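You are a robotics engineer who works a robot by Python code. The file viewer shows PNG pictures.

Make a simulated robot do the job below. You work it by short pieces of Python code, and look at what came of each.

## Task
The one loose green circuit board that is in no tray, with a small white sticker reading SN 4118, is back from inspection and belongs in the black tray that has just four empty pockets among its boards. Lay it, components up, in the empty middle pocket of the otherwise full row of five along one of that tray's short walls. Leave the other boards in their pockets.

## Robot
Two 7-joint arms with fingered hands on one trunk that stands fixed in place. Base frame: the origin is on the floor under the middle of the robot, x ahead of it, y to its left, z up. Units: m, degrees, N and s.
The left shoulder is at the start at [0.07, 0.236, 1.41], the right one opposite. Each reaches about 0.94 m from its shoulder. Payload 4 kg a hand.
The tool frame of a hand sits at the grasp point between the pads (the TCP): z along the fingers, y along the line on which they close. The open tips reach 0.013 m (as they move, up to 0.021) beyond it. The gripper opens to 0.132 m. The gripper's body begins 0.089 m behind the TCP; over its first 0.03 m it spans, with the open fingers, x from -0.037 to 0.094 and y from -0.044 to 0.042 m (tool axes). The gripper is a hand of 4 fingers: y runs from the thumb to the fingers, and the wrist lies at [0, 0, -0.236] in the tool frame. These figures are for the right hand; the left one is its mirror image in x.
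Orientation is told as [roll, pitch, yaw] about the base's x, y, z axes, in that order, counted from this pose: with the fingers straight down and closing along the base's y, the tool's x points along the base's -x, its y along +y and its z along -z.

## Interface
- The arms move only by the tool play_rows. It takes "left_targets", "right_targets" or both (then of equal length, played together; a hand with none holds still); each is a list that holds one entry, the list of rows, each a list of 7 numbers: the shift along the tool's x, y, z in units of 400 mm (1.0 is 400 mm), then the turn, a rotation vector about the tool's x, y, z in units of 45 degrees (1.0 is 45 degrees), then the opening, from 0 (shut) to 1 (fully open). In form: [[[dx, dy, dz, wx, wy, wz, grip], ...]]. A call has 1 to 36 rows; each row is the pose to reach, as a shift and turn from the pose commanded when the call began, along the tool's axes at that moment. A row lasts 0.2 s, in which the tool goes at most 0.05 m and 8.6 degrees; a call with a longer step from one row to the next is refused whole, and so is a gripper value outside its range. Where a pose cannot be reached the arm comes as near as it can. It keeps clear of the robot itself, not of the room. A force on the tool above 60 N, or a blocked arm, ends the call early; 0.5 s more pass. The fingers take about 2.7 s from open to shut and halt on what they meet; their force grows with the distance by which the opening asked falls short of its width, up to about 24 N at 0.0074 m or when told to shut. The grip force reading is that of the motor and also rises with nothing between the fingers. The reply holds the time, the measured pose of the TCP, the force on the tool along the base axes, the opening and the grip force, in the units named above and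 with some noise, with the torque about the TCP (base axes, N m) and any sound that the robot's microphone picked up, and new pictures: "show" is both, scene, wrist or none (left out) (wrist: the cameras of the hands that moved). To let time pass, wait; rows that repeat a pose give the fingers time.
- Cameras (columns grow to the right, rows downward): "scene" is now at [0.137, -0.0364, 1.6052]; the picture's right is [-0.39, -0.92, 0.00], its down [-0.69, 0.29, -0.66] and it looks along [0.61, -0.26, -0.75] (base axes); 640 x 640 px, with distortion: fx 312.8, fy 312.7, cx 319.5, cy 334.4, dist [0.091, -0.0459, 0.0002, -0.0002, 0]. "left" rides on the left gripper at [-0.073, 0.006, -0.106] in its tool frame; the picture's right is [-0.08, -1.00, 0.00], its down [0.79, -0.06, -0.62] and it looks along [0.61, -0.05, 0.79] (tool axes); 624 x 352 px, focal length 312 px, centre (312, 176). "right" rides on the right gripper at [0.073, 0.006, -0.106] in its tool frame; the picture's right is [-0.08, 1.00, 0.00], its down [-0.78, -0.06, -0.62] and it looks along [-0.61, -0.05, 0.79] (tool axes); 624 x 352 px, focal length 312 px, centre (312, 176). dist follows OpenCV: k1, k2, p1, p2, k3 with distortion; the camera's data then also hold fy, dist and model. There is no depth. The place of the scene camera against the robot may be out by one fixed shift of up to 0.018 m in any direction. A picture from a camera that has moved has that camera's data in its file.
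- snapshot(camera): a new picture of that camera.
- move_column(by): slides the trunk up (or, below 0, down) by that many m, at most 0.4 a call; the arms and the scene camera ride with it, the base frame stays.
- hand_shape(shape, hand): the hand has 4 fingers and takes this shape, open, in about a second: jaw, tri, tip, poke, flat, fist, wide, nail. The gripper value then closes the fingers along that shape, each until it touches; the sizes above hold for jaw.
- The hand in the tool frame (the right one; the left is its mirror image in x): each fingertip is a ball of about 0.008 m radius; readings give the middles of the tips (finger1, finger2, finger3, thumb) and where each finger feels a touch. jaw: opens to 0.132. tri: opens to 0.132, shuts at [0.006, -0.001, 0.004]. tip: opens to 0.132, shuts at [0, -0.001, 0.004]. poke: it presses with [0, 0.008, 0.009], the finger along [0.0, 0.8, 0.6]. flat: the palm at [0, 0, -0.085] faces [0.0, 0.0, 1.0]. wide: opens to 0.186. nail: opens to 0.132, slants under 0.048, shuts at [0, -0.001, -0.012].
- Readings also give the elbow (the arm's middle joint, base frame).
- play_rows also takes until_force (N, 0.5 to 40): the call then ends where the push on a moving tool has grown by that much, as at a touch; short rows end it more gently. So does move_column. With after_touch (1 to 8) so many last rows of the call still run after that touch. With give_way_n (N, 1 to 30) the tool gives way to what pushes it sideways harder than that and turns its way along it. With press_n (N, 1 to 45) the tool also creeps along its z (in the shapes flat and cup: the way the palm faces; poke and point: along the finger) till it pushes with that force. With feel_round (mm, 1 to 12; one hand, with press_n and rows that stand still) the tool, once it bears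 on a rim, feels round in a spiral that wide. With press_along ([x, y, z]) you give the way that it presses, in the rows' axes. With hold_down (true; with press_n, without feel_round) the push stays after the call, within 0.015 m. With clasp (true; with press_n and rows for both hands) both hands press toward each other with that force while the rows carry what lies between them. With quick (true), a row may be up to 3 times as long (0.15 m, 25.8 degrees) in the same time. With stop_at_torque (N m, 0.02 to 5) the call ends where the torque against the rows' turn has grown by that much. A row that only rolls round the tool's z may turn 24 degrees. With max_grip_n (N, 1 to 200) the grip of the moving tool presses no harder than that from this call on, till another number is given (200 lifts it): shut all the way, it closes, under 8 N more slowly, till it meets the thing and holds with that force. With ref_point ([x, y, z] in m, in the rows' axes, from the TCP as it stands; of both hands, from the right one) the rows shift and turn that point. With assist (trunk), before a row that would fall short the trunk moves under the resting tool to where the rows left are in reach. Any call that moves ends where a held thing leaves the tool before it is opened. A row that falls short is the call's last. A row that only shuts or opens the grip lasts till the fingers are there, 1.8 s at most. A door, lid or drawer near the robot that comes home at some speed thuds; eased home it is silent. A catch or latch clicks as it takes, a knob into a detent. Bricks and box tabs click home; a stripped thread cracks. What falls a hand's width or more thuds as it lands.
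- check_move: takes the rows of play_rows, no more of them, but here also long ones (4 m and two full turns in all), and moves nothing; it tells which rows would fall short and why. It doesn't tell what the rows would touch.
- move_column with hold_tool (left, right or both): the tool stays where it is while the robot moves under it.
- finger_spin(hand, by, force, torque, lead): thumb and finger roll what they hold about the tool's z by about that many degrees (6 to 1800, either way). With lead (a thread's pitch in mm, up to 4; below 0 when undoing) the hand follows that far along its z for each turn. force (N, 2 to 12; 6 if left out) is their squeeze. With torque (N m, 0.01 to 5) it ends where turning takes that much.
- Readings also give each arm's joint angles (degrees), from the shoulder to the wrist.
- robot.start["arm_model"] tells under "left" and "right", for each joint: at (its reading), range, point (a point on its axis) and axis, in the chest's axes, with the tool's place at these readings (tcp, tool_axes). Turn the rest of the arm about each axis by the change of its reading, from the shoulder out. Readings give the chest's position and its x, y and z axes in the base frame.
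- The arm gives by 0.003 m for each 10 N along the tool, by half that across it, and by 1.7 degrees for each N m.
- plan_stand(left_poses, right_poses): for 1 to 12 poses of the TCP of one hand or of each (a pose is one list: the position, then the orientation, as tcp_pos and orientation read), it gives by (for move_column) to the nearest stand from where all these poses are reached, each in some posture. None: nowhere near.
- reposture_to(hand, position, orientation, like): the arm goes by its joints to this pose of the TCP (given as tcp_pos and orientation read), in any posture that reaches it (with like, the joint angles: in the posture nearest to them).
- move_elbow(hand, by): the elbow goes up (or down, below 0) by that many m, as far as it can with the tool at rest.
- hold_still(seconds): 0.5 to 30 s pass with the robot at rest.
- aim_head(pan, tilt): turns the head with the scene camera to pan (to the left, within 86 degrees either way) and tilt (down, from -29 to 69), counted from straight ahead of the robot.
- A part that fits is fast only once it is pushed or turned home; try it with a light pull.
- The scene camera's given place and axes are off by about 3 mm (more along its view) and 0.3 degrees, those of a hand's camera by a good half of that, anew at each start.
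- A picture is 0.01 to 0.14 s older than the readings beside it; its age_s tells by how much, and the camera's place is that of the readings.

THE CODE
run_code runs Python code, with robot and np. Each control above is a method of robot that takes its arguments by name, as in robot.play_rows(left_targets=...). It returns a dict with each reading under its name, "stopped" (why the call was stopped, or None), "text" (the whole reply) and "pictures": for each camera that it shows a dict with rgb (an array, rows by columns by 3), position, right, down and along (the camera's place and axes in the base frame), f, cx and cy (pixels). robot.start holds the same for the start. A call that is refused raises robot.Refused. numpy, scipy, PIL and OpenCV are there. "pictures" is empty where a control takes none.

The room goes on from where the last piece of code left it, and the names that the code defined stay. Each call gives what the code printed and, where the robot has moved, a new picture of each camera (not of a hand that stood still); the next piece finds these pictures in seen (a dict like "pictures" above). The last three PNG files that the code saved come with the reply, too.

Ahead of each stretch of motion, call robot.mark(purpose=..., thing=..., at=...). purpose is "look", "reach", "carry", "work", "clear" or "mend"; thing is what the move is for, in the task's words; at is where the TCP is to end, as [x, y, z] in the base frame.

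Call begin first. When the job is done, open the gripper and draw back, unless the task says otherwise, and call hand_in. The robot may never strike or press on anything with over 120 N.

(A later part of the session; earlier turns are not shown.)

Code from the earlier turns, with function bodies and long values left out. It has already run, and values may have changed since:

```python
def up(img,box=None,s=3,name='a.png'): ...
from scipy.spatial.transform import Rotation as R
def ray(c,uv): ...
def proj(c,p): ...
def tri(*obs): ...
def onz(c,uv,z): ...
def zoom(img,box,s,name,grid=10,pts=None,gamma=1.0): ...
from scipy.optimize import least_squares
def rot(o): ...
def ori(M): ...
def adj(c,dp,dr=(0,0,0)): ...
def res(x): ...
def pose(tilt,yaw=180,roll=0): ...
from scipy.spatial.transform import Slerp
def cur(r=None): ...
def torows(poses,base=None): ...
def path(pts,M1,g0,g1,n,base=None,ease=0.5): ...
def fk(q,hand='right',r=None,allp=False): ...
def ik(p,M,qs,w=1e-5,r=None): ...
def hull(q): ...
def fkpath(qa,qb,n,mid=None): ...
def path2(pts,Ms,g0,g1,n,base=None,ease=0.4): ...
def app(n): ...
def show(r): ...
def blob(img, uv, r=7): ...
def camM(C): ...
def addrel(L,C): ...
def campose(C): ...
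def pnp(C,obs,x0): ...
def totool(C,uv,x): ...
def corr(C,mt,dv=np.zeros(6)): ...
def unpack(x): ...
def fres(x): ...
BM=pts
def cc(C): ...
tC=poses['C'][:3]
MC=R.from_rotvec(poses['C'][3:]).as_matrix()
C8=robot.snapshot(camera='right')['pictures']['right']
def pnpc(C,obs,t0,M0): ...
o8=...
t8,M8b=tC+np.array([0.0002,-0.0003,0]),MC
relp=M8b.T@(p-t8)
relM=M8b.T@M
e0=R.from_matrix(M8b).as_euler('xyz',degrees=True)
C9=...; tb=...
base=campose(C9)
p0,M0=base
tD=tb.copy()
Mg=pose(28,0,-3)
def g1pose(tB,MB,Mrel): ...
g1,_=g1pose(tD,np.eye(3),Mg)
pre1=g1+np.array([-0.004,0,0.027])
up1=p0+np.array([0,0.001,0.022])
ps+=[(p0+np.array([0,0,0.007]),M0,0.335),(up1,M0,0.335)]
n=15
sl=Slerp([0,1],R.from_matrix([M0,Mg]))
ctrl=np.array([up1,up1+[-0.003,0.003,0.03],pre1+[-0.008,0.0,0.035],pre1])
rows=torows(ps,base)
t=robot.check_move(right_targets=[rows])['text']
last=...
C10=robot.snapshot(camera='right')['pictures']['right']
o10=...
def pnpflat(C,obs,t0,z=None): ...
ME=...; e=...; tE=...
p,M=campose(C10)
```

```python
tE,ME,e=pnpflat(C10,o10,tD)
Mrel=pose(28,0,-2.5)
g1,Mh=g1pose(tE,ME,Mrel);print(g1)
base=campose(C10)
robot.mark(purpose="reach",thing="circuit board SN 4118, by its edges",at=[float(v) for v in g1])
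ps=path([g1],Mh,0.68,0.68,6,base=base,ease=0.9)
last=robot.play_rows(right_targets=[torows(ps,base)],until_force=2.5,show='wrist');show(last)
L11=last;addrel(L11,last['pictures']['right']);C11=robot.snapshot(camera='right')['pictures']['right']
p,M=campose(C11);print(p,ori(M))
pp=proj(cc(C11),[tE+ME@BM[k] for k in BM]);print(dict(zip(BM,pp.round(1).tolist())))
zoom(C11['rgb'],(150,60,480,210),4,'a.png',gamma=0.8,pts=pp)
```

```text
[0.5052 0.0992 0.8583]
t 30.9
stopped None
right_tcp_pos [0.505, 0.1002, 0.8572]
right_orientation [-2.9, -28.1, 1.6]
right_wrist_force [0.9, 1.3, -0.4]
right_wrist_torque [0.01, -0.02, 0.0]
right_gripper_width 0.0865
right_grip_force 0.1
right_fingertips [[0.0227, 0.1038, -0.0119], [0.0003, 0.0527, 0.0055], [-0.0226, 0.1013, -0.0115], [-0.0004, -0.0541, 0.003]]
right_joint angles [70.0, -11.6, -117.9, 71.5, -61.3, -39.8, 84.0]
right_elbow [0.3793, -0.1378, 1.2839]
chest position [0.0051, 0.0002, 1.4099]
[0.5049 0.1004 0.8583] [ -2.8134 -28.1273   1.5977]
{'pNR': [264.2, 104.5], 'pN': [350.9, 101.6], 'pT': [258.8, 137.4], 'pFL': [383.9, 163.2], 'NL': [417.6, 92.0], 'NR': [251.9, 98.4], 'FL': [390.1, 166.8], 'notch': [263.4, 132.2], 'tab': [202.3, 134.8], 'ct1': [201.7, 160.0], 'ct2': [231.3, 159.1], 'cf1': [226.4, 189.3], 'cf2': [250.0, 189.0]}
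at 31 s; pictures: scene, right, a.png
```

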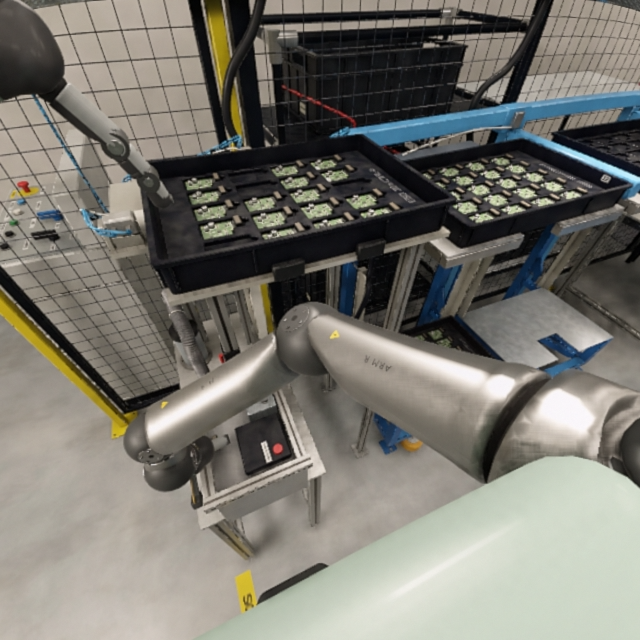

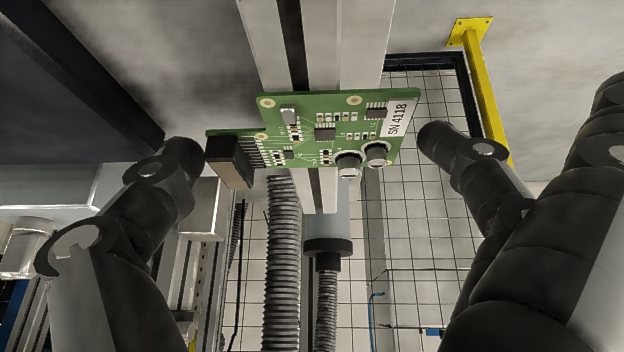

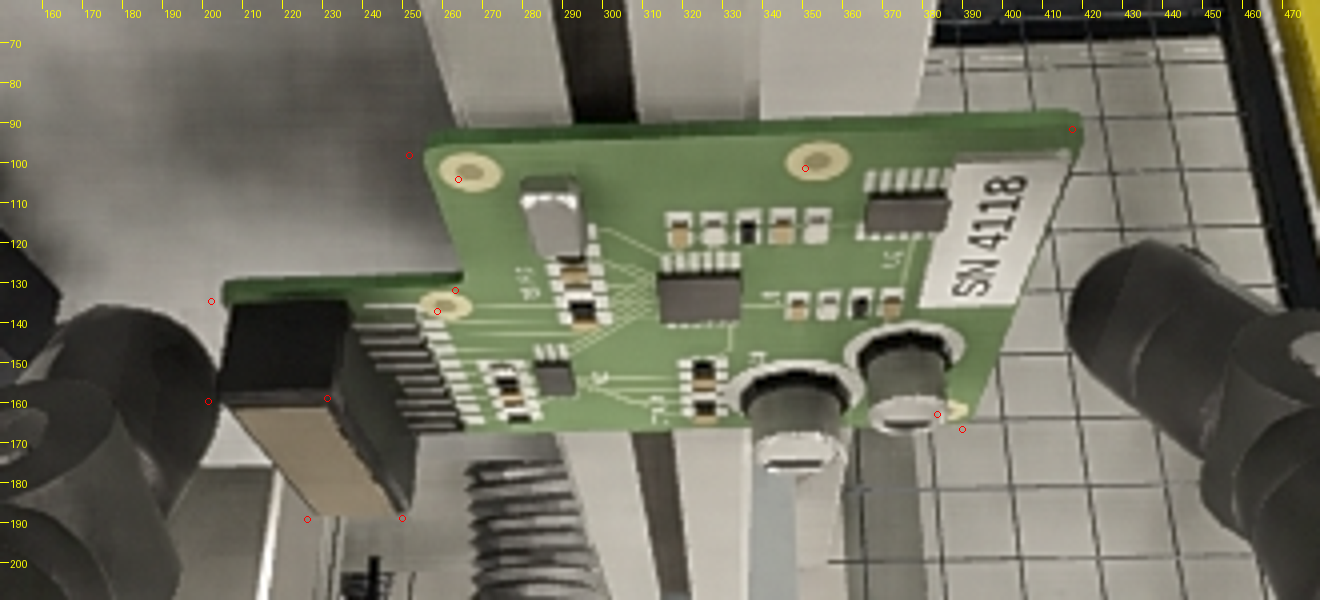

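```python
o11={'pNR':(267,102.4),'pN':(353.9,99.6),'pT':(260.8,135.8),'NL':(421,90.3),'NR':(254.8,96),'notch':(265.8,130.3),'tab':(204.8,133),'ct1':(203.7,158.3),'ct2':(233.3,157.7),'cf1':(228.7,188.3),'cf2':(252,187.7)}
tF,MF,e=pnpc(C11,o11,tE,ME);print(tF,R.from_matrix(MF).as_euler('xyz',degrees=True),np.abs(e).max())
tF,MF,e=pnpflat(C11,o11,tE);print(tF,R.from_matrix(MF).as_euler('xyz',degrees=True),np.abs(e).max())
p,M=campose(C11)
for t,uv in(((0,0.0522,0.005),(437,140)),((0,-0.0541,0.0033),(180,160))):
    w=p+M@np.array(t);o,d=ray(cc(C11),uv);w2=o+d*np.linalg.norm(w-o);print(MF.T@(w-tF),MF.T@(w2-tF))
```

```text
[0.4732 0.0856 0.8528] [ 0.2817 -0.1948  0.4576] 0.3382643244190717
[0.4732 0.0856 0.8528] [0.     0.     0.2881] 0.4700856350373215
[ 0.0341  0.0666 -0.0012] [ 0.0338  0.0674 -0.0013]
[ 0.0333 -0.0395  0.0049] [ 0.0334 -0.0396  0.0052]
at 31 s; pictures: none, as the robot has not moved
```

```python
base=campose(C11);p,M=base
p1=p+np.array([0,-0.0002,-0.0006])
last=robot.play_rows(right_targets=[torows([(p1,M,0.62),(p1,M,0.50),(p1,M,0.50),(p1,M,0.50)],base)],max_grip_n=7,show='wrist');show(last)
L12=last;addrel(L12,last['pictures']['right']);C12=robot.snapshot(camera='right')['pictures']['right']
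p,M=campose(C12);print(p,ori(M))
pp=proj(cc(C12),[tF+MF@BM[k] for k in BM]);print(dict(zip(BM,pp.round(1).tolist())))
zoom(C12['rgb'],(150,60,480,210),4,'a.png',gamma=0.8,pts=pp)
```

```text
t 33.0
stopped None
right_tcp_pos [0.5045, 0.0995, 0.8568]
right_orientation [-2.9, -28.2, 1.6]
right_wrist_force [-0.1, -0.5, -0.3]
right_wrist_torque [0.05, 0.02, 0.01]
right_gripper_width 0.0577
right_grip_force 2.0
right_fingertips [[0.023, 0.0909, -0.0026], [0.0005, 0.0335, 0.0051], [-0.023, 0.0855, -0.0012], [0.0, -0.0408, 0.0036]]
right_joint angles [69.9, -11.6, -118.0, 71.4, -61.0, -39.8, 83.9]
right_elbow [0.3787, -0.14, 1.2834]
chest position [0.0051, 0.0004, 1.4099]
>> right_touch: [-, [-0.0019, 0.0419, -0.0187], -, [-0.0005, -0.0331, 0.0022]]
[0.5052 0.0994 0.857 ] [ -2.8511 -28.2111   1.5829]
{'pNR': [269.4, 105.0], 'pN': [357.3, 102.2], 'pT': [263.1, 138.2], 'pFL': [388.7, 164.1], 'NL': [425.1, 92.6], 'NR': [257.1, 98.9], 'FL': [394.8, 167.7], 'notch': [267.9, 132.9], 'tab': [206.1, 135.5], 'ct1': [205.6, 161.0], 'ct2': [235.5, 160.1], 'cf1': [229.8, 190.3], 'cf2': [253.6, 190.0]}
at 33 s; pictures: scene, right, a.png
```

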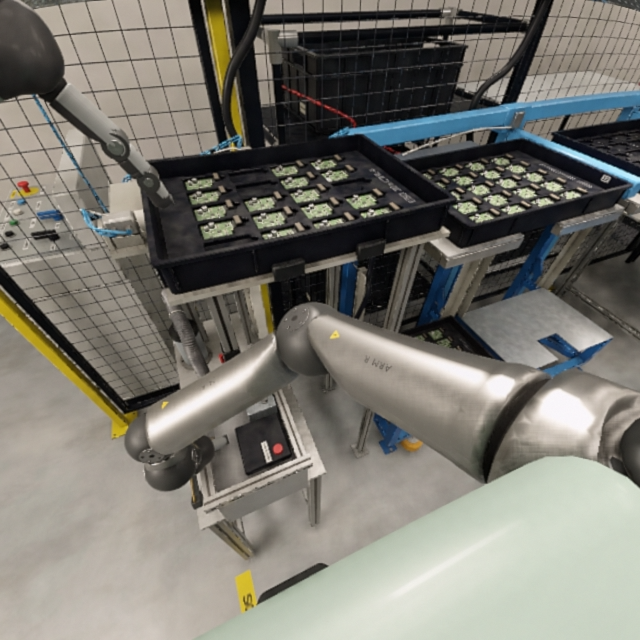

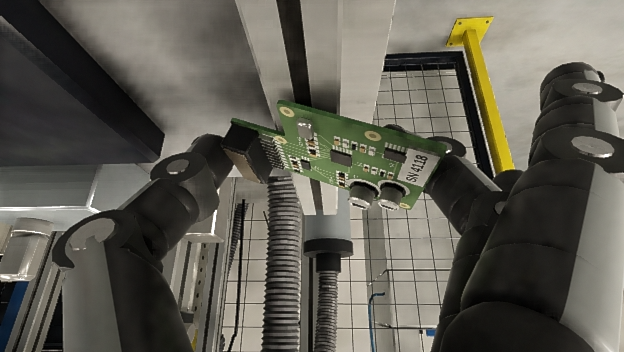

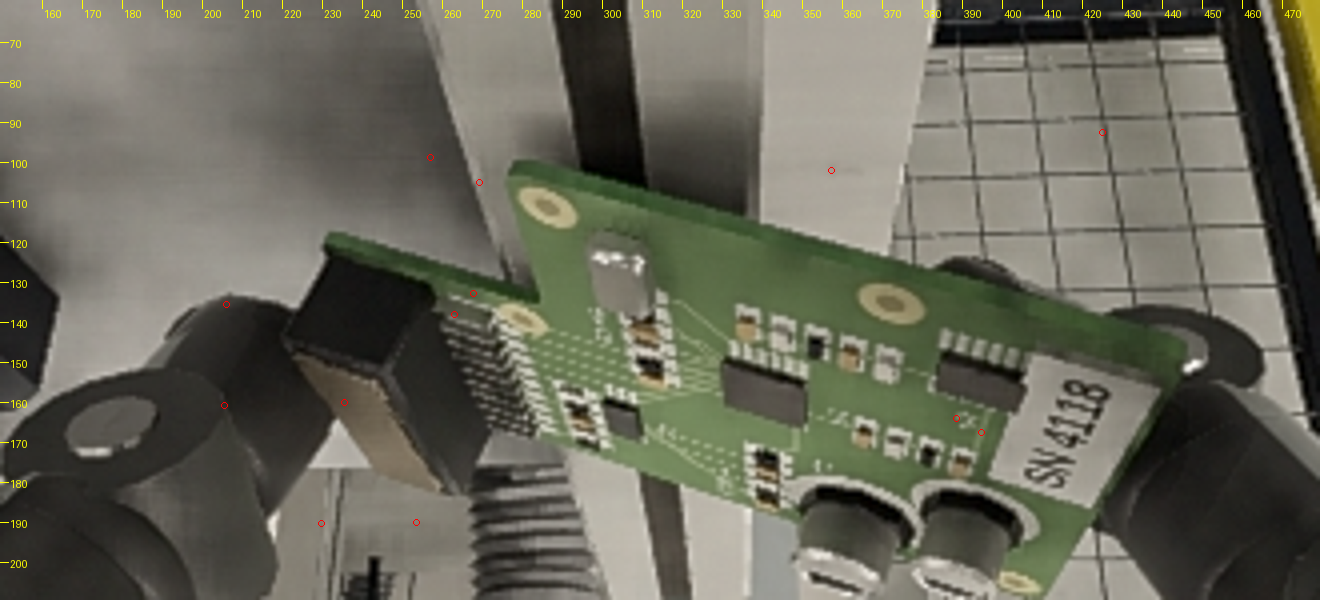

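```python
zoom(C12['rgb'],(190,85,470,230),5,'a.png',gamma=0.7)
o12={'pNR':(286.5,111.3),'pN':(372.3,135.2),'pT':(280,139),'pFL':(404.3,205),'NL':(447.3,149),'NR':(276,102.7),'notch':(284.5,135),'tab':(230,120),'ct1':(220.3,143.7),'ct2':(247,153),'cf2':(265,183.5)}
tG,MG,e=pnpc(C12,o12,tF,R.from_euler('x',20,degrees=True).as_matrix());print(tG,R.from_matrix(MG).as_euler('xyz',degrees=True),e.round(1).tolist())
p,M=campose(C12)
for k in BM: print(k,tG+MG@BM[k], M.T@(tG+MG@BM[k]-p))
for nm,t in(('f2',[0.0005, 0.0335, 0.0051]),('th',[0.0, -0.0408, 0.0036]),('tf',[-0.0019, 0.0419, -0.0187]),('tt',[-0.0005, -0.0331, 0.0022]),('f1',[0.023, 0.0909, -0.0026])): print(nm,p+M@np.array(t),MG.T@(p+M@np.array(t)-tG))
print('com',tG+MG@np.array([0.033,0.012,0]))
print(last['text'])
```

```text
[0.4726 0.0916 0.8548] [21.412  -0.5048  2.3222] [[0.1, -0.1], [0.8, 0.4], [0.8, 0.2], [0.1, -0.3], [-0.5, -0.1], [-0.9, -0.6], [0.7, 0.9], [0.0, 0.1], [0.1, 0.3], [-0.7, -0.7], [-0.4, -0.0]]
pNR [0.4759 0.0948 0.856 ] [ 0.0264 -0.0044 -0.0129]
pN [0.4749 0.1215 0.8665] [ 0.0217  0.0218 -0.0235]
pT [0.4971 0.0895 0.8538] [ 0.0089 -0.0097 -0.0007]
pFL [0.521  0.1393 0.8731] [-0.0225  0.0391 -0.0082]
NL [0.4705 0.1405 0.8739] [ 0.0216  0.0404 -0.0329]
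NR [0.4726 0.0916 0.8548] [ 0.0299 -0.0076 -0.0132]
FL [0.5249 0.1427 0.8744] [-0.0267  0.0424 -0.0076]
notch [0.4932 0.0918 0.8547] [ 0.0118 -0.0075 -0.0034]
tab [0.4948 0.0693 0.8458] [ 0.0152 -0.0296  0.0059]
ct1 [0.4957 0.0664 0.856 ] [ 0.0096 -0.0329 -0.0025]
ct2 [0.4951 0.0771 0.8602] [ 0.0079 -0.0224 -0.0068]
cf1 [0.5263 0.0672 0.8561] [-0.0174 -0.0322  0.0119]
cf2 [0.5261 0.0776 0.8602] [-0.0194 -0.022   0.0078]
f2 [0.507  0.1327 0.8508] [ 0.036   0.0353 -0.0185]
th [0.5071 0.0585 0.8556] [ 0.0331 -0.0319  0.0131]
tf [0.4979 0.142  0.8725] [ 0.0274  0.0523 -0.0018]
tt [0.5068 0.0663 0.8567] [ 0.0332 -0.0242  0.0113]
f1 [0.4833 0.1898 0.8444] [ 0.0146  0.0871 -0.0454]
com [0.5051 0.1041 0.8594]
t: 33.0
left_tcp_pos: [0.4821, 0.0617, 1.451]
left_orientation: [0.0, 0.1, 0.0]
left_wrist_force: [0.4, -0.7, -0.9]
left_mean force: [-0.25, 0.03, 0.21]
left_wrist_torque: [0.0, 0.01, 0.03]
left_gripper_width: 0.1321
left_grip_force: 0.0
left_shape: jaw
left_fingertips: [[-0.0234, 0.074, 0.0051], [-0.0001, 0.0732, 0.005], [0.0237, 0.074, 0.0052], [-0.0002, -0.076, 0.0036]]
left_joint angles: [160.0, 4.6, -132.9, 88.6, -62.8, 70.1, -106.7]
left_elbow: [0.209, 0.2409, 1.7272]
right_tcp_pos: [0.5045, 0.0995, 0.8568]
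right_orientation: [-2.9, -28.2, 1.6]
right_wrist_force: [-0.1, -0.5, -0.3]
right_mean force: [0.14, 0.05, 0.32]
right_wrist_torque: [0.05, 0.02, 0.01]
right_gripper_width: 0.0577
right_grip_force: 2.0
right_shape: tip
right_fingertips: [[0.023, 0.0909, -0.0026], [0.0005, 0.0335, 0.0051], [-0.023, 0.0855, -0.0012], [0.0, -0.0408, 0.0036]]
right_touch: [-, [-0.0019, 0.0419, -0.0187], -, [-0.0005, -0.0331, 0.0022]]
right_joint angles: [69.9, -11.6, -118.0, 71.4, -61.0, -39.8, 83.9]
right_elbow: [0.3787, -0.14, 1.2834]
right joints allow a turn about the tool's z of: [240.0, -270.0]
trunk travel left (down, up): [-0.889, 0.051]
chest position: [0.0051, 0.0004, 1.4099]
chest axes: [[1.0, 0.0, -0.0033], [0.0, 1.0, -0.0006], [0.0033, 0.0006, 1.0]]
head pan, tilt: [-22.9, 48.5]
at 33 s; pictures: a.png
```

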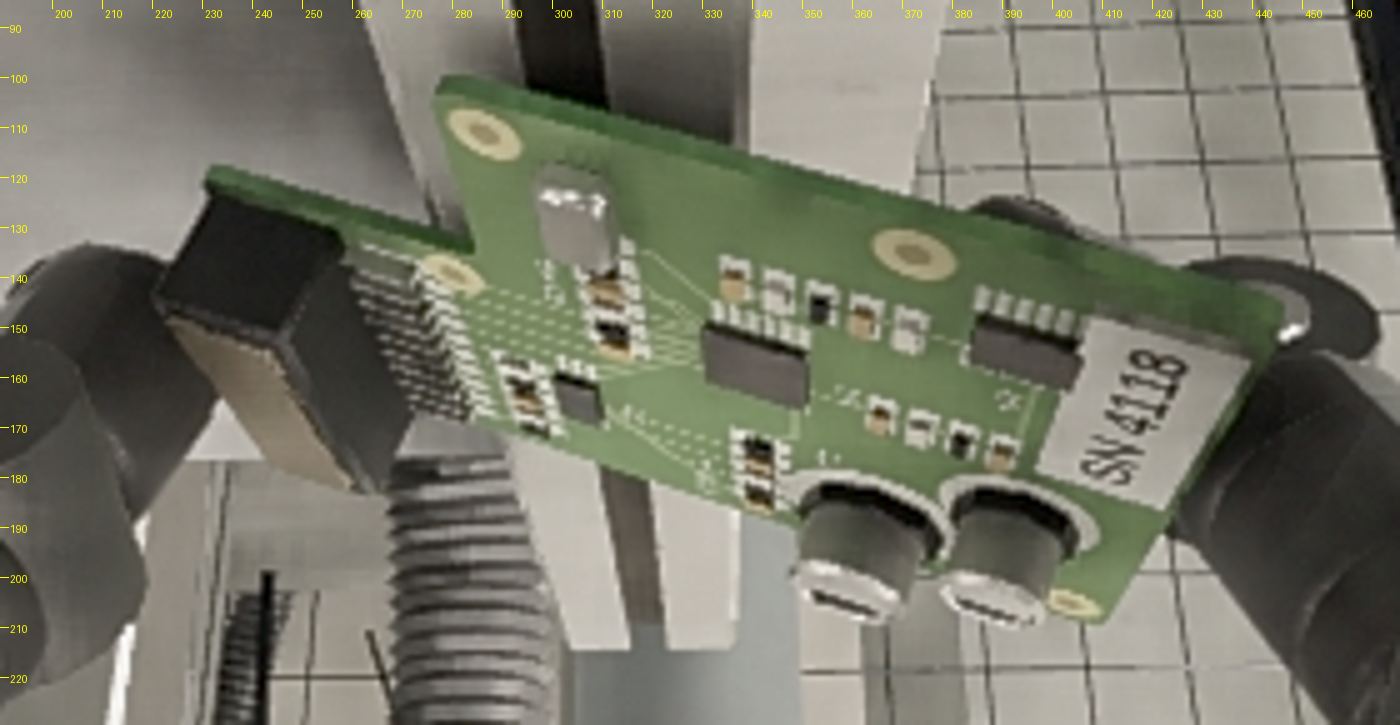

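```python
Cn=robot.snapshot(camera='right');print(Cn['taken']);Cn=Cn['pictures']['right']
for c in(L12['pictures']['right'],C12,Cn): print([np.round(blob(c['rgb'],g,10),2) for g in[(286.5,111.3),(372.3,135.2)]],c['position'])
r=robot.hold_still(seconds=1.0);show(r)
Cn=robot.snapshot(camera='right')['pictures']['right']
print([np.round(blob(Cn['rgb'],g,10),2) for g in[(286.5,111.3),(372.3,135.2)]],Cn['position'])
zoom(C11['rgb'],(400,100,560,260),7,'a.png',gamma=0.5)
zoom(C11['rgb'],(30,120,230,300),6,'b.png',gamma=0.5)
zoom(Cn['rgb'],(370,100,560,290),6,'c.png',gamma=0.5)
```

```text
[array([284.91, 111.57]), array([372.23, 135.61])] [0.3911 0.1082 0.915 ]
[array([285.87, 111.48]), array([372.24, 135.69])] [0.3911 0.1082 0.915 ]
[array([285.35, 111.52]), array([372.21, 135.55])] [0.3911 0.1082 0.915 ]
t 34.0
stopped None
right_tcp_pos [0.5044, 0.0996, 0.8569]
right_orientation [-2.9, -28.2, 1.6]
right_wrist_force [0.0, -0.3, 0.3]
right_wrist_torque [0.01, 0.0, 0.02]
right_gripper_width 0.0599
right_grip_force 1.4
right_fingertips [[0.0228, 0.0975, -0.0079], [-0.0003, 0.034, 0.005], [-0.0229, 0.0991, -0.0096], [-0.0004, -0.0428, 0.0038]]
right_joint angles [69.9, -11.6, -118.0, 71.4, -61.0, -39.8, 83.9]
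right_elbow [0.3787, -0.14, 1.2834]
chest position [0.005, 0.0003, 1.4099]
>> right_touch: [-, [-0.0009, 0.0423, -0.0182], -, [-0.0006, -0.0345, 0.0017]]
[array([285.05, 111.22]), array([372.06, 135.4 ])] [0.391  0.1082 0.9152]
at 34 s; pictures: scene, a.png, b.png, c.png
```

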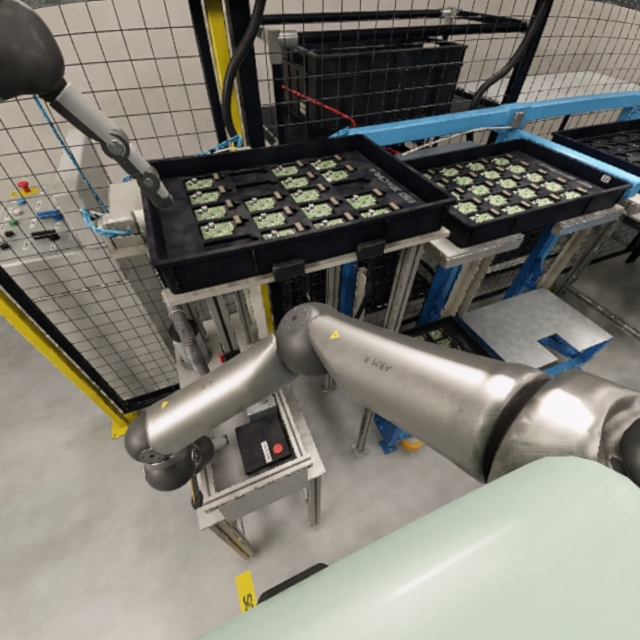

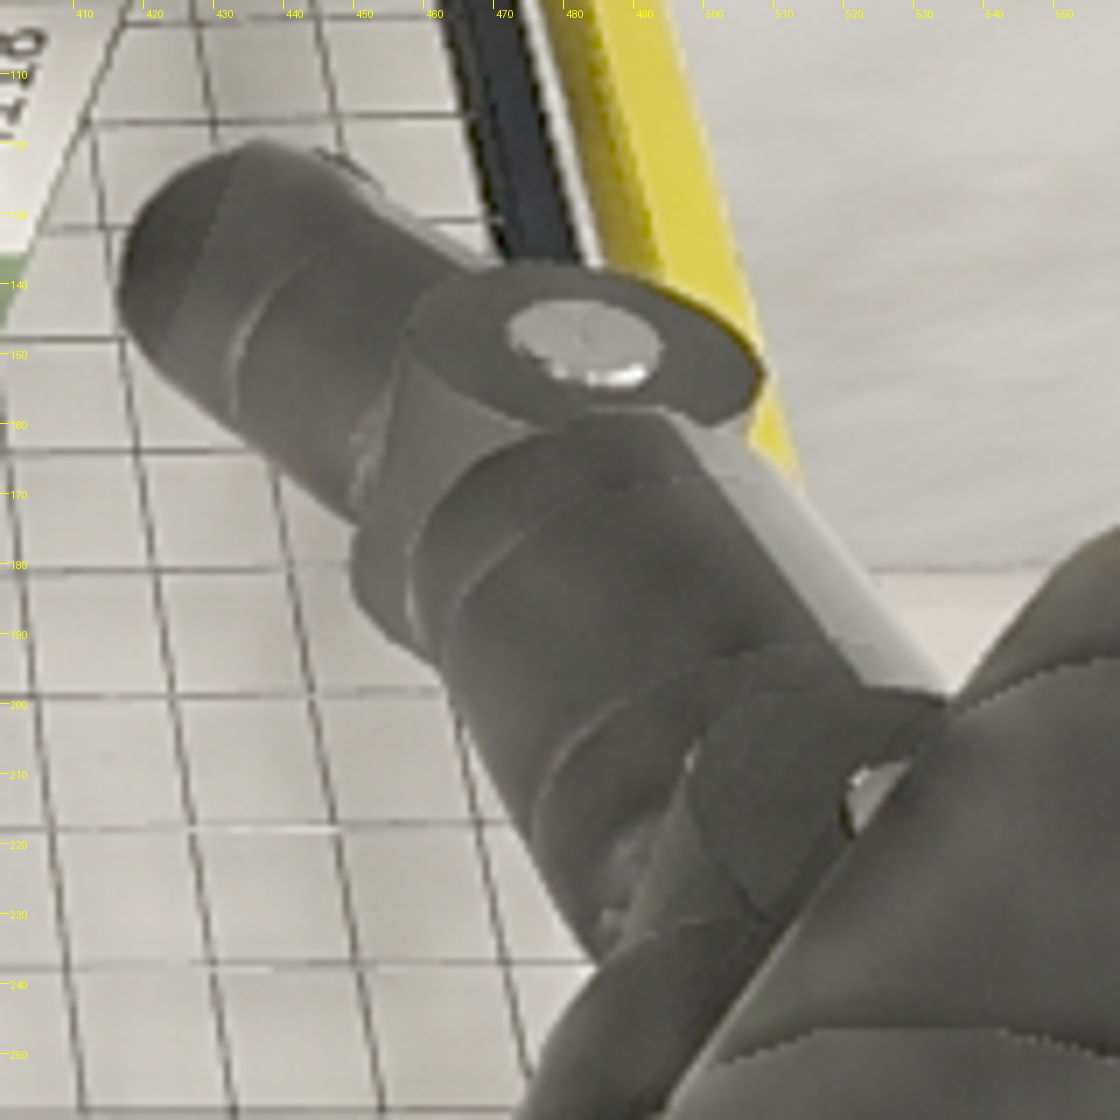

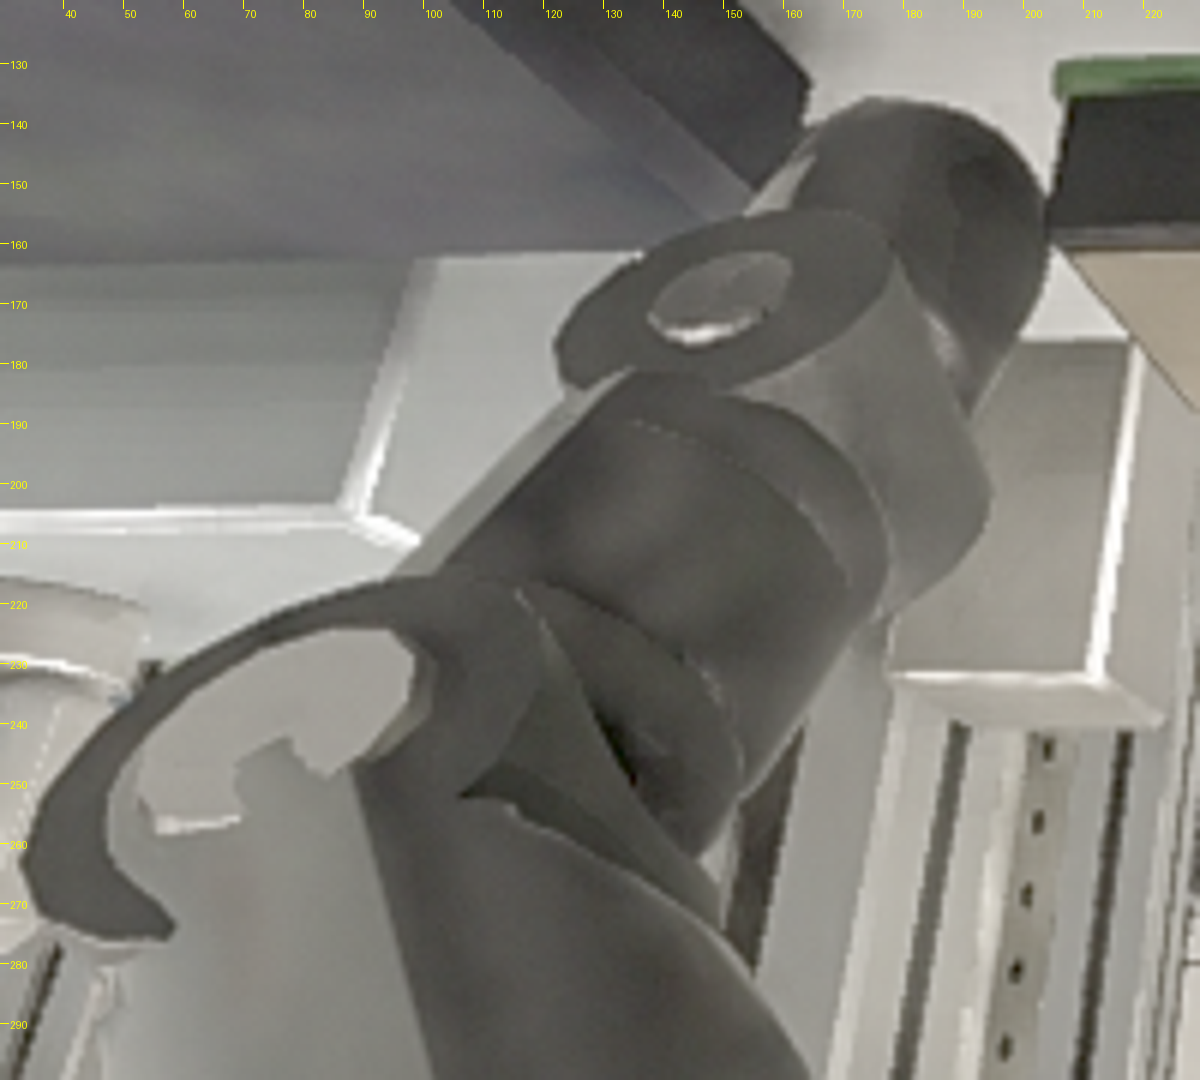

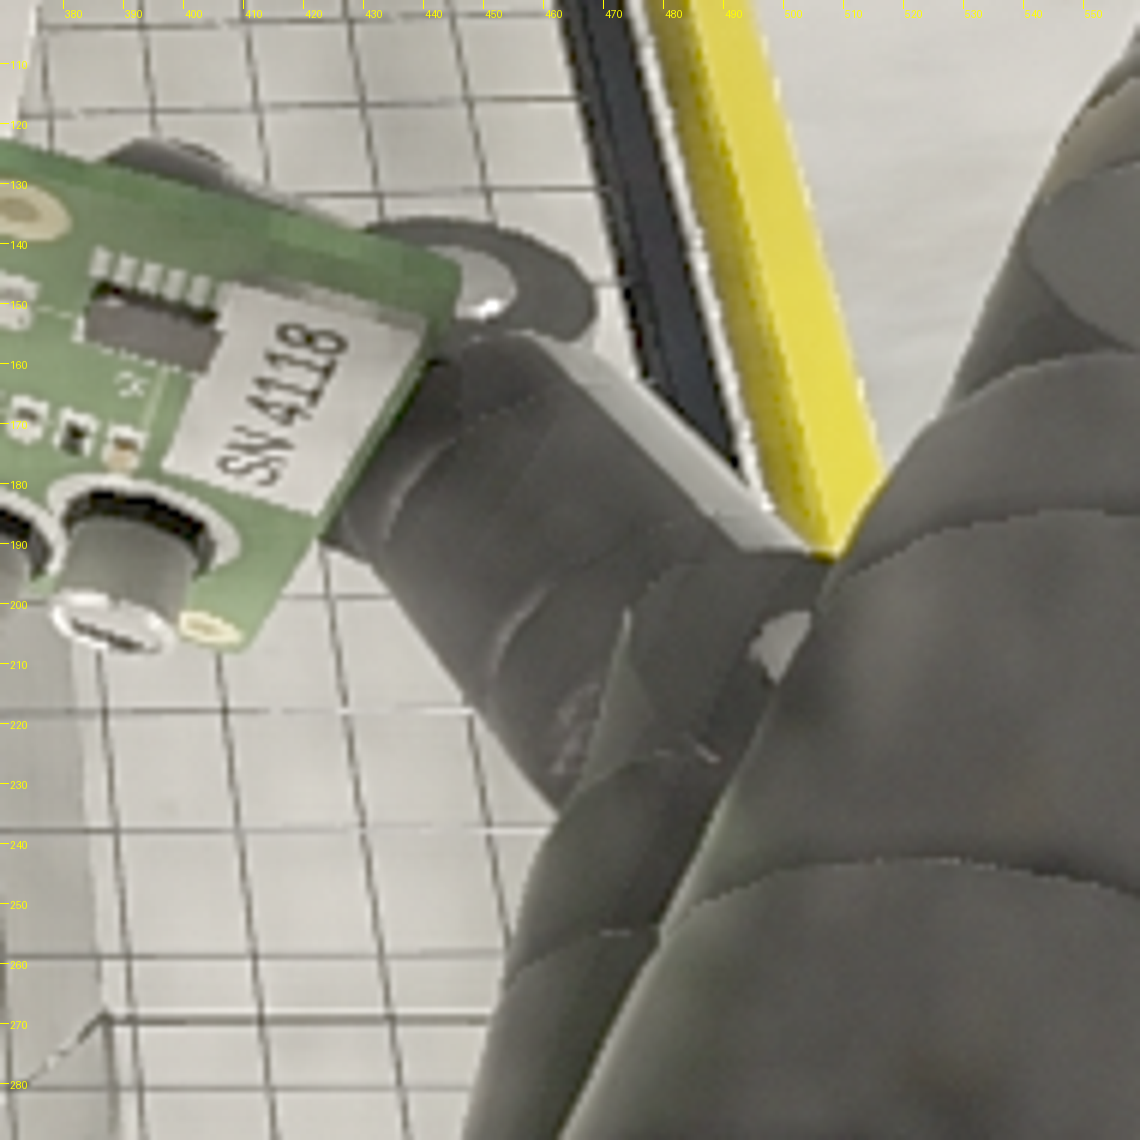

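```python
last=r
base=campose(Cn);p,M=base
robot.mark(purpose="mend",thing="circuit board SN 4118: ease it back flat on the rail",at=[float(v) for v in p+np.array([0,0.003,-0.002])])
a=p+np.array([0,-0.006,-0.002])
ps=[(p+0.5*(a-p),M,0.50),(a,M,0.50)]
for i in range(1,9): ps.append((a+np.array([0,0.009*i/8,0]),M,0.50+0.195*i/8))
last=robot.play_rows(right_targets=[torows(ps,base)],show='wrist');show(last)
L13=last;addrel(L13,last['pictures']['right']);C13=robot.snapshot(camera='right')['pictures']['right']
p,M=campose(C13);print(p,ori(M))
pp=proj(cc(C13),[tF+MF@BM[k] for k in BM]);print(dict(zip(BM,pp.round(1).tolist())))
zoom(C13['rgb'],(150,60,480,230),4,'a.png',gamma=0.8,pts=pp)
```

```text
t 36.5
stopped None
right_tcp_pos [0.505, 0.1045, 0.8545]
right_orientation [-2.9, -28.2, 1.6]
right_wrist_force [-0.4, -0.4, -1.0]
right_wrist_torque [-0.02, 0.0, 0.02]
right_gripper_width 0.0881
right_grip_force 0.0
right_fingertips [[0.0232, 0.1028, -0.0121], [0.0002, 0.0532, 0.0053], [-0.0231, 0.1025, -0.0113], [0.0, -0.0557, 0.0036]]
right_joint angles [69.4, -12.1, -118.0, 70.4, -60.7, -39.8, 83.4]
right_elbow [0.377, -0.135, 1.2768]
chest position [0.0051, 0.0004, 1.4099]
[0.5036 0.1027 0.8546] [ -2.8403 -28.0615   1.6226]
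{'pNR': [260.8, 114.1], 'pN': [347.8, 111.5], 'pT': [255.8, 145.7], 'pFL': [381.6, 170.6], 'NL': [414.4, 102.4], 'NR': [248.4, 108.3], 'FL': [387.9, 174.0], 'notch': [260.4, 140.7], 'tab': [199.2, 143.2], 'ct1': [198.4, 168.6], 'ct2': [228.1, 167.8], 'cf1': [223.8, 196.4], 'cf2': [247.4, 196.2]}
at 36 s; pictures: scene, right, a.png
```

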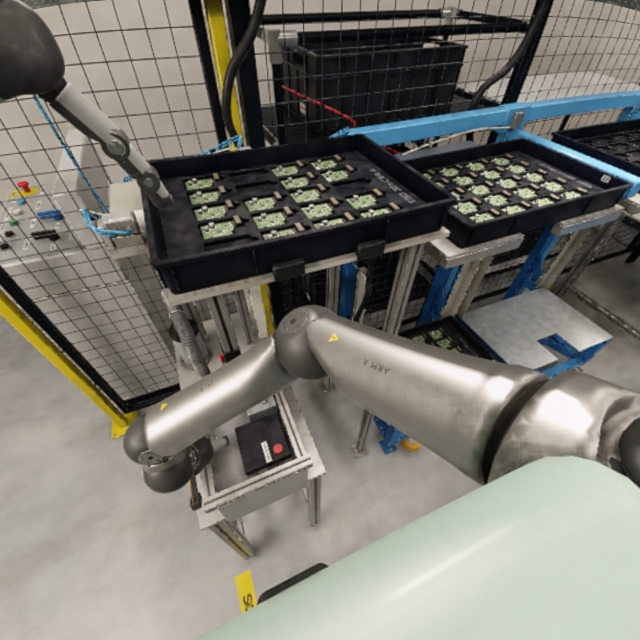

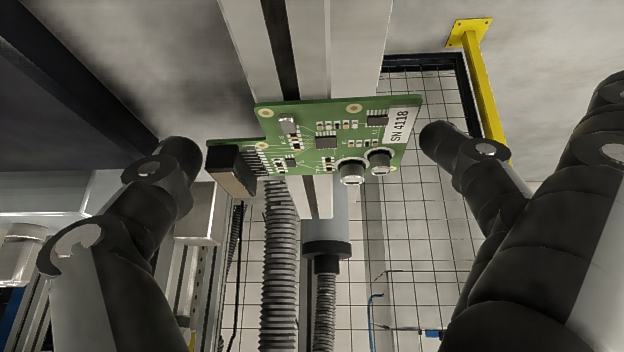

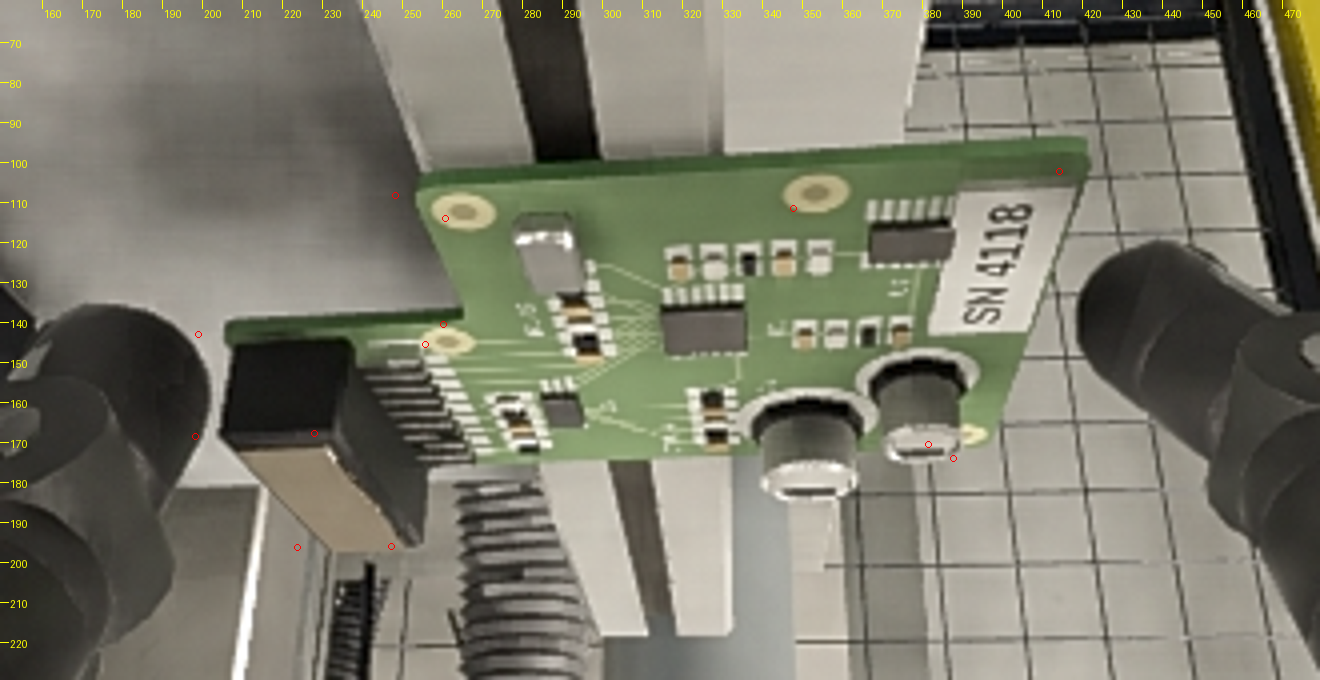

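```python
o13={'pNR':(265.4,112.4),'pN':(353.4,107.6),'pT':(261.5,144.6),'NL':(422.5,97),'NR':(253,106.5),'notch':(265.8,139.5),'tab':(205.5,143),'ct1':(204.3,168.5),'ct2':(234.3,167),'cf1':(231.5,197),'cf2':(255.3,196)}
tH,MH,e=pnpc(C13,o13,tF,MF);print(tH,R.from_matrix(MH).as_euler('xyz',degrees=True),np.abs(e).max())
tH,MH,e=pnpflat(C13,o13,tF);print(tH,R.from_matrix(MH).as_euler('xyz',degrees=True),np.abs(e).max())
Ry=lambda a:R.from_euler('y',a,degrees=True).as_matrix()
def g8pose(tB,MB,lean=0.,skew=1.0):
    Mh=MB@Ry(-skew)@pose(0,-90,lean)
    c=tB+MB@np.array([0.0374,-0.0178,0.0062])
    return c-Mh@np.array([0,-0.0012,0.0042]),Mh
def seatpose(eps,dz=0.,o=np.array([0.767,-0.415,1.268])):
    return o+np.array([0,0,dz]),Ry(-eps)
for lean in(0,-3):
  for eps in(18,20,22,24,26):
    P=[g8pose(*seatpose(eps,dz),lean) for dz in(0.0,0.03)]
    print(lean,eps,P[0][0],robot.plan_stand(right_poses=[list(map(float,p))+list(map(float,ori(M))) for p,M in P])['text'],np.linalg.norm(P[0][0]-0.236*P[0][1][:,2]-[0.0717,-0.236,1.41]))
base=campose(C13)
g8,M8=g8pose(tH,MH,0)
for eps in(22,24):
  pe,Me=g8pose(*seatpose(eps),0)
  for cv,Ms in (([(0.49,0.05,0.93),(0.45,-0.08,1.12),(0.46,-0.2,1.33),(0.60,-0.34,1.39),pe+[-0.025,0,0.045]],[M8,Ry(-5)@M8,Ry(-12)@M8,Ry(-18)@M8,Me]),
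                ([(0.49,0.05,0.93),(0.45,-0.10,1.12),(0.45,-0.26,1.33),(0.60,-0.38,1.39),pe+[-0.025,0,0.045]],[M8,M8,M8,Ry(-12)@M8,Me])):
    ch=path([(0.505,0.08,0.905)],M8,.4,.4,8,base=base)+[(g8,M8,.3)]
    ch+=path2(cv,Ms,0,0,22,base=(g8,M8))
    ch+=[(pe+[0,0,0.02],Me,0),(pe,Me,0)]
    print(eps,robot.check_move(right_targets=[torows(ch,base)])['text'].split('\n')[0])
```

```text
[0.4722 0.0872 0.8529] [ 0.2791 -0.229   2.5583] 0.4321517719406245
[0.4722 0.0873 0.853 ] [0.     0.     2.3915] 0.5228692258530714
0 18 [ 0.8004 -0.4328  1.2898] by: None 0.6886849378664488
0 20 [ 0.7996 -0.4328  1.291 ] by: None 0.6803736254424682
0 22 [ 0.7988 -0.4328  1.2921] by: None 0.6720876207742514
0 24 [ 0.798  -0.4328  1.2932] by: 0.0 0.6638381553053251
0 26 [ 0.7971 -0.4328  1.2943] by: 0.0 0.6556368480450158
-3 18 [ 0.8004 -0.4326  1.2898] by: None 0.6852537761494721
-3 20 [ 0.7996 -0.4326  1.291 ] by: None 0.6769106017927494
-3 22 [ 0.7988 -0.4326  1.2921] by: None 0.6685918448157601
-3 24 [ 0.798  -0.4326  1.2932] by: 0.0 0.6603087542698242
-3 26 [ 0.7971 -0.4326  1.2942] by: 0.0 0.6520729726643323
22 right hand would fall short: row 15, 16, 17, 18, 19, 20, 21, 32, 33 (row 15: joint 5, 7 at its end (1 is at the shoulder); short by 0.032 m and 1.0 degrees; another posture of the arm reaches the last pose; with assist the robot looks for a place from which the rows are in reach)
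22 right hand would fall short: row 17, 32, 33 (row 17: joint 5, 7 at its end (1 is at the shoulder); short by 0.051 m and 1.0 degrees; another posture of the arm reaches the last pose; with assist the robot looks for a place from which the rows are in reach)
24 right hand would fall short: row 15, 16, 17, 18, 19, 20, 21 (row 15: joint 5, 7 at its end (1 is at the shoulder); short by 0.031 m and 1.0 degrees; another posture of the arm reaches the last pose; with assist the robot looks for a place from which the rows are in reach)
24 right hand would fall short: row 17 (row 17: joint 5, 7 at its end (1 is at the shoulder); short by 0.051 m and 1.0 degrees; another posture of the arm reaches the last pose; with assist the robot looks for a place from which the rows are in reach)
at 36 s; pictures: scene
```

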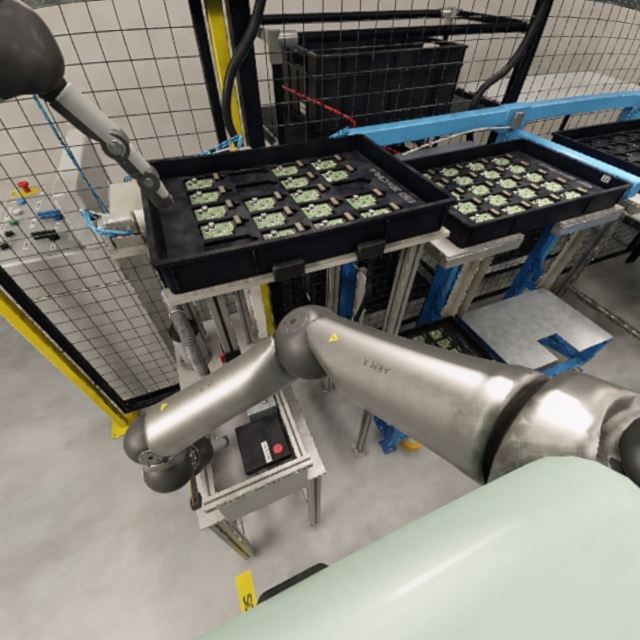

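```python
Rz=lambda a:R.from_euler('z',a,degrees=True).as_matrix()
Rx_=lambda a:R.from_euler('x',a,degrees=True).as_matrix()
SK=2.5
g8,M8=g8pose(tH,MH,0,SK)
pe,Me=g8pose(*seatpose(23.5),0,SK)
def carry(g,Mg8,v,n):
    y1,y2,yw,pt,rl=v
    cv=[g+[-0.012,-0.012,0.06],(0.45,y1,1.12),(0.45,y2,1.32),(0.60,(y2-0.43)/2-0.02,1.395),pe+[-0.022,0,0.04]]
    Ms=[Rz(yw*0.2)@Mg8,Rx_(rl)@Ry(-pt*0.7)@Rz(yw)@Mg8,Rx_(rl*.7)@Ry(-pt)@Rz(yw)@Mg8,Ry(-(pt+23.5)/2)@Rz(yw*0.4)@Mg8,Me]
    return path2(cv,Ms,0,0,n,base=(g,Mg8),ease=0.5)
for y1,y2 in((-0.08,-0.2),(-0.12,-0.26)):
  for yw in(0,20,40):
    o=[]
    for pt,rl in((5,0),(15,0),(5,15),(15,15)):
        ch=path([(0.505,0.08,0.905)],M8,.4,.4,8,base=base)+[(g8,M8,.3)]+carry(g8,M8,(y1,y2,yw,pt,rl),24)+[(pe+[0,0,0.015],Me,0),(pe,Me,0)]
        t=robot.check_move(right_targets=[torows(ch,base)])['text'].split('\n')[0]
        o.append('OK' if 'every' in t else t[t.find('(row'):][:26])
    print(y1,y2,yw,o)
```

```text
-0.08 -0.2 0 ['(row 16: joint 5, 7 at its', '(row 15: joint 5, 7 at its', 'OK', '(row 18: joint 5, 7 at its']
-0.08 -0.2 20 ['OK', 'OK', 'OK', 'OK']
-0.08 -0.2 40 ['OK', 'OK', 'OK', 'OK']
-0.12 -0.26 0 ['(row 16: joint 5, 7 at its', '(row 15: joint 5, 7 at its', 'OK', 'OK']
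-0.12 -0.26 20 ['OK', 'OK', 'OK', 'OK']
-0.12 -0.26 40 ['OK', 'OK', 'OK', 'OK']
at 36 s; pictures: scene
```

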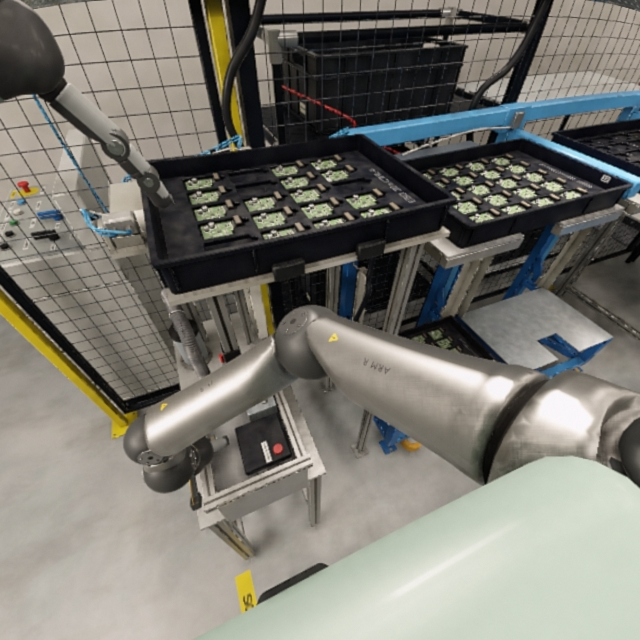

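```python
base=campose(C13);p0,M0=base
pre8=g8+np.array([0,0,0.026])
up1=p0+np.array([-0.002,0,0.026])
ps=[(p0+np.array([0,0,0.008]),M0,0.695),(up1,M0,0.695)]
n=15;sl=Slerp([0,1],R.from_matrix([M0,M8]))
ctrl=np.array([up1,up1+[-0.004,0,0.032],pre8+[-0.008,0.0,0.03],pre8])
for i in range(1,n+1):
    t=i/n;s=min(0.6*t+0.4*(3*t*t-2*t**3),1)
    b=np.array([(1-t)**3,3*t*(1-t)**2,3*t*t*(1-t),t**3])
    ps.append((b@ctrl,sl(s).as_matrix(),0.695+(0.325-0.695)*np.clip((t-0.07)*1.35,0,1)))
for p,M,g in ps[::2]:
    w=g*0.132
    print(p.round(3),'tips',[(p+M@np.array(t)).round(3) for t in([0,w/2+.0075,.005],[0,-w/2-.0095,.0035],[.023,.102,-.012],[-.023,.102,-.012])])
rows=torows(ps,base);t=robot.check_move(right_targets=[rows])['text'];print(t)
if 'every row' in t:
    robot.mark(purpose="reach",thing="circuit board SN 4118, by the ends of its connector",at=[float(v) for v in g8])
    last=robot.play_rows(right_targets=[rows],max_grip_n=10,show='both');show(last)
    L14=last;addrel(L14,last['pictures']['right']);C14=robot.snapshot(camera='right')['pictures']['right']
    p,M=campose(C14);print(p,ori(M),pre8,ori(M8))
    pp=proj(cc(C14),[tH+MH@BM[k] for k in BM]);print(dict(zip(BM,pp.round(1).tolist())))
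    zoom(C14['rgb'],(180,0,400,180),6,'a.png',gamma=0.8,pts=pp)
```

```text
[0.504 0.103 0.863] tips [array([0.506, 0.156, 0.856]), array([0.505, 0.047, 0.862]), array([0.477, 0.204, 0.858]), array([0.518, 0.206, 0.88 ])]
[0.501 0.102 0.887] tips [array([0.506, 0.155, 0.881]), array([0.499, 0.047, 0.885]), array([0.481, 0.206, 0.884]), array([0.522, 0.204, 0.905])]
[0.5   0.099 0.897] tips [array([0.514, 0.147, 0.893]), array([0.49 , 0.049, 0.892]), array([0.499, 0.205, 0.9  ]), array([0.54 , 0.194, 0.919])]
[0.501 0.094 0.904] tips [array([0.522, 0.134, 0.902]), array([0.481, 0.052, 0.898]), array([0.522, 0.197, 0.913]), array([0.56 , 0.177, 0.93 ])]
[0.502 0.088 0.908] tips [array([0.529, 0.119, 0.907]), array([0.476, 0.056, 0.9  ]), array([0.547, 0.182, 0.922]), array([0.58 , 0.153, 0.935])]
[0.503 0.082 0.908] tips [array([0.533, 0.103, 0.907]), array([0.474, 0.06 , 0.901]), array([0.57 , 0.162, 0.926]), array([0.596, 0.125, 0.935])]
[0.506 0.077 0.906] tips [array([0.535, 0.088, 0.904]), array([0.475, 0.064, 0.899]), array([0.589, 0.138, 0.925]), array([0.606, 0.095, 0.93 ])]
[0.508 0.073 0.899] tips [array([0.537, 0.078, 0.897]), array([0.478, 0.067, 0.894]), array([0.603, 0.115, 0.918]), array([0.611, 0.07 , 0.92 ])]
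[0.511 0.071 0.889] tips [array([0.54 , 0.072, 0.886]), array([0.481, 0.07 , 0.885]), array([0.612, 0.098, 0.906]), array([0.614, 0.052, 0.906])]
every row is in reach
right fingertips at the last pose, as now bent (base frame): [[0.613, 0.099, 0.906], [0.566, 0.074, 0.887], [0.615, 0.053, 0.906], [0.457, 0.069, 0.883]]
t 40.5
stopped None
right_tcp_pos [0.5133, 0.0714, 0.8894]
right_orientation [2.2, -0.2, -87.5]
right_wrist_force [-0.3, -0.4, -0.5]
right_wrist_torque [0.0, 0.01, 0.03]
right_gripper_width 0.0428
right_grip_force 0.0
right_fingertips [[0.0228, 0.0994, -0.0096], [-0.0002, 0.0285, 0.005], [-0.023, 0.099, -0.0093], [-0.0005, -0.0314, 0.0036]]
right_joint angles [68.4, -4.5, -96.2, 59.9, -74.1, -18.6, 150.6]
right_elbow [0.3889, -0.1773, 1.2817]
chest position [0.0041, 0.0004, 1.4101]
[0.5122 0.0723 0.8902] [  2.2514  -0.243  -87.4557] [0.5113 0.0711 0.8894] [  2.5      0.     -87.6085]
{'pNR': [225.1, 81.1], 'pN': [208.0, 12.3], 'pT': [272.4, 90.8], 'pFL': [320.9, -50.6], 'NL': [182.5, -49.0], 'NR': [219.6, 88.6], 'FL': [331.6, -63.4], 'notch': [263.5, 86.1], 'tab': [272.6, 131.1], 'ct1': [272.8, 140.1], 'ct2': [268.8, 119.0], 'cf1': [335.5, 135.6], 'cf2': [335.3, 114.8]}
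at 40 s; pictures: scene, right, a.png
```

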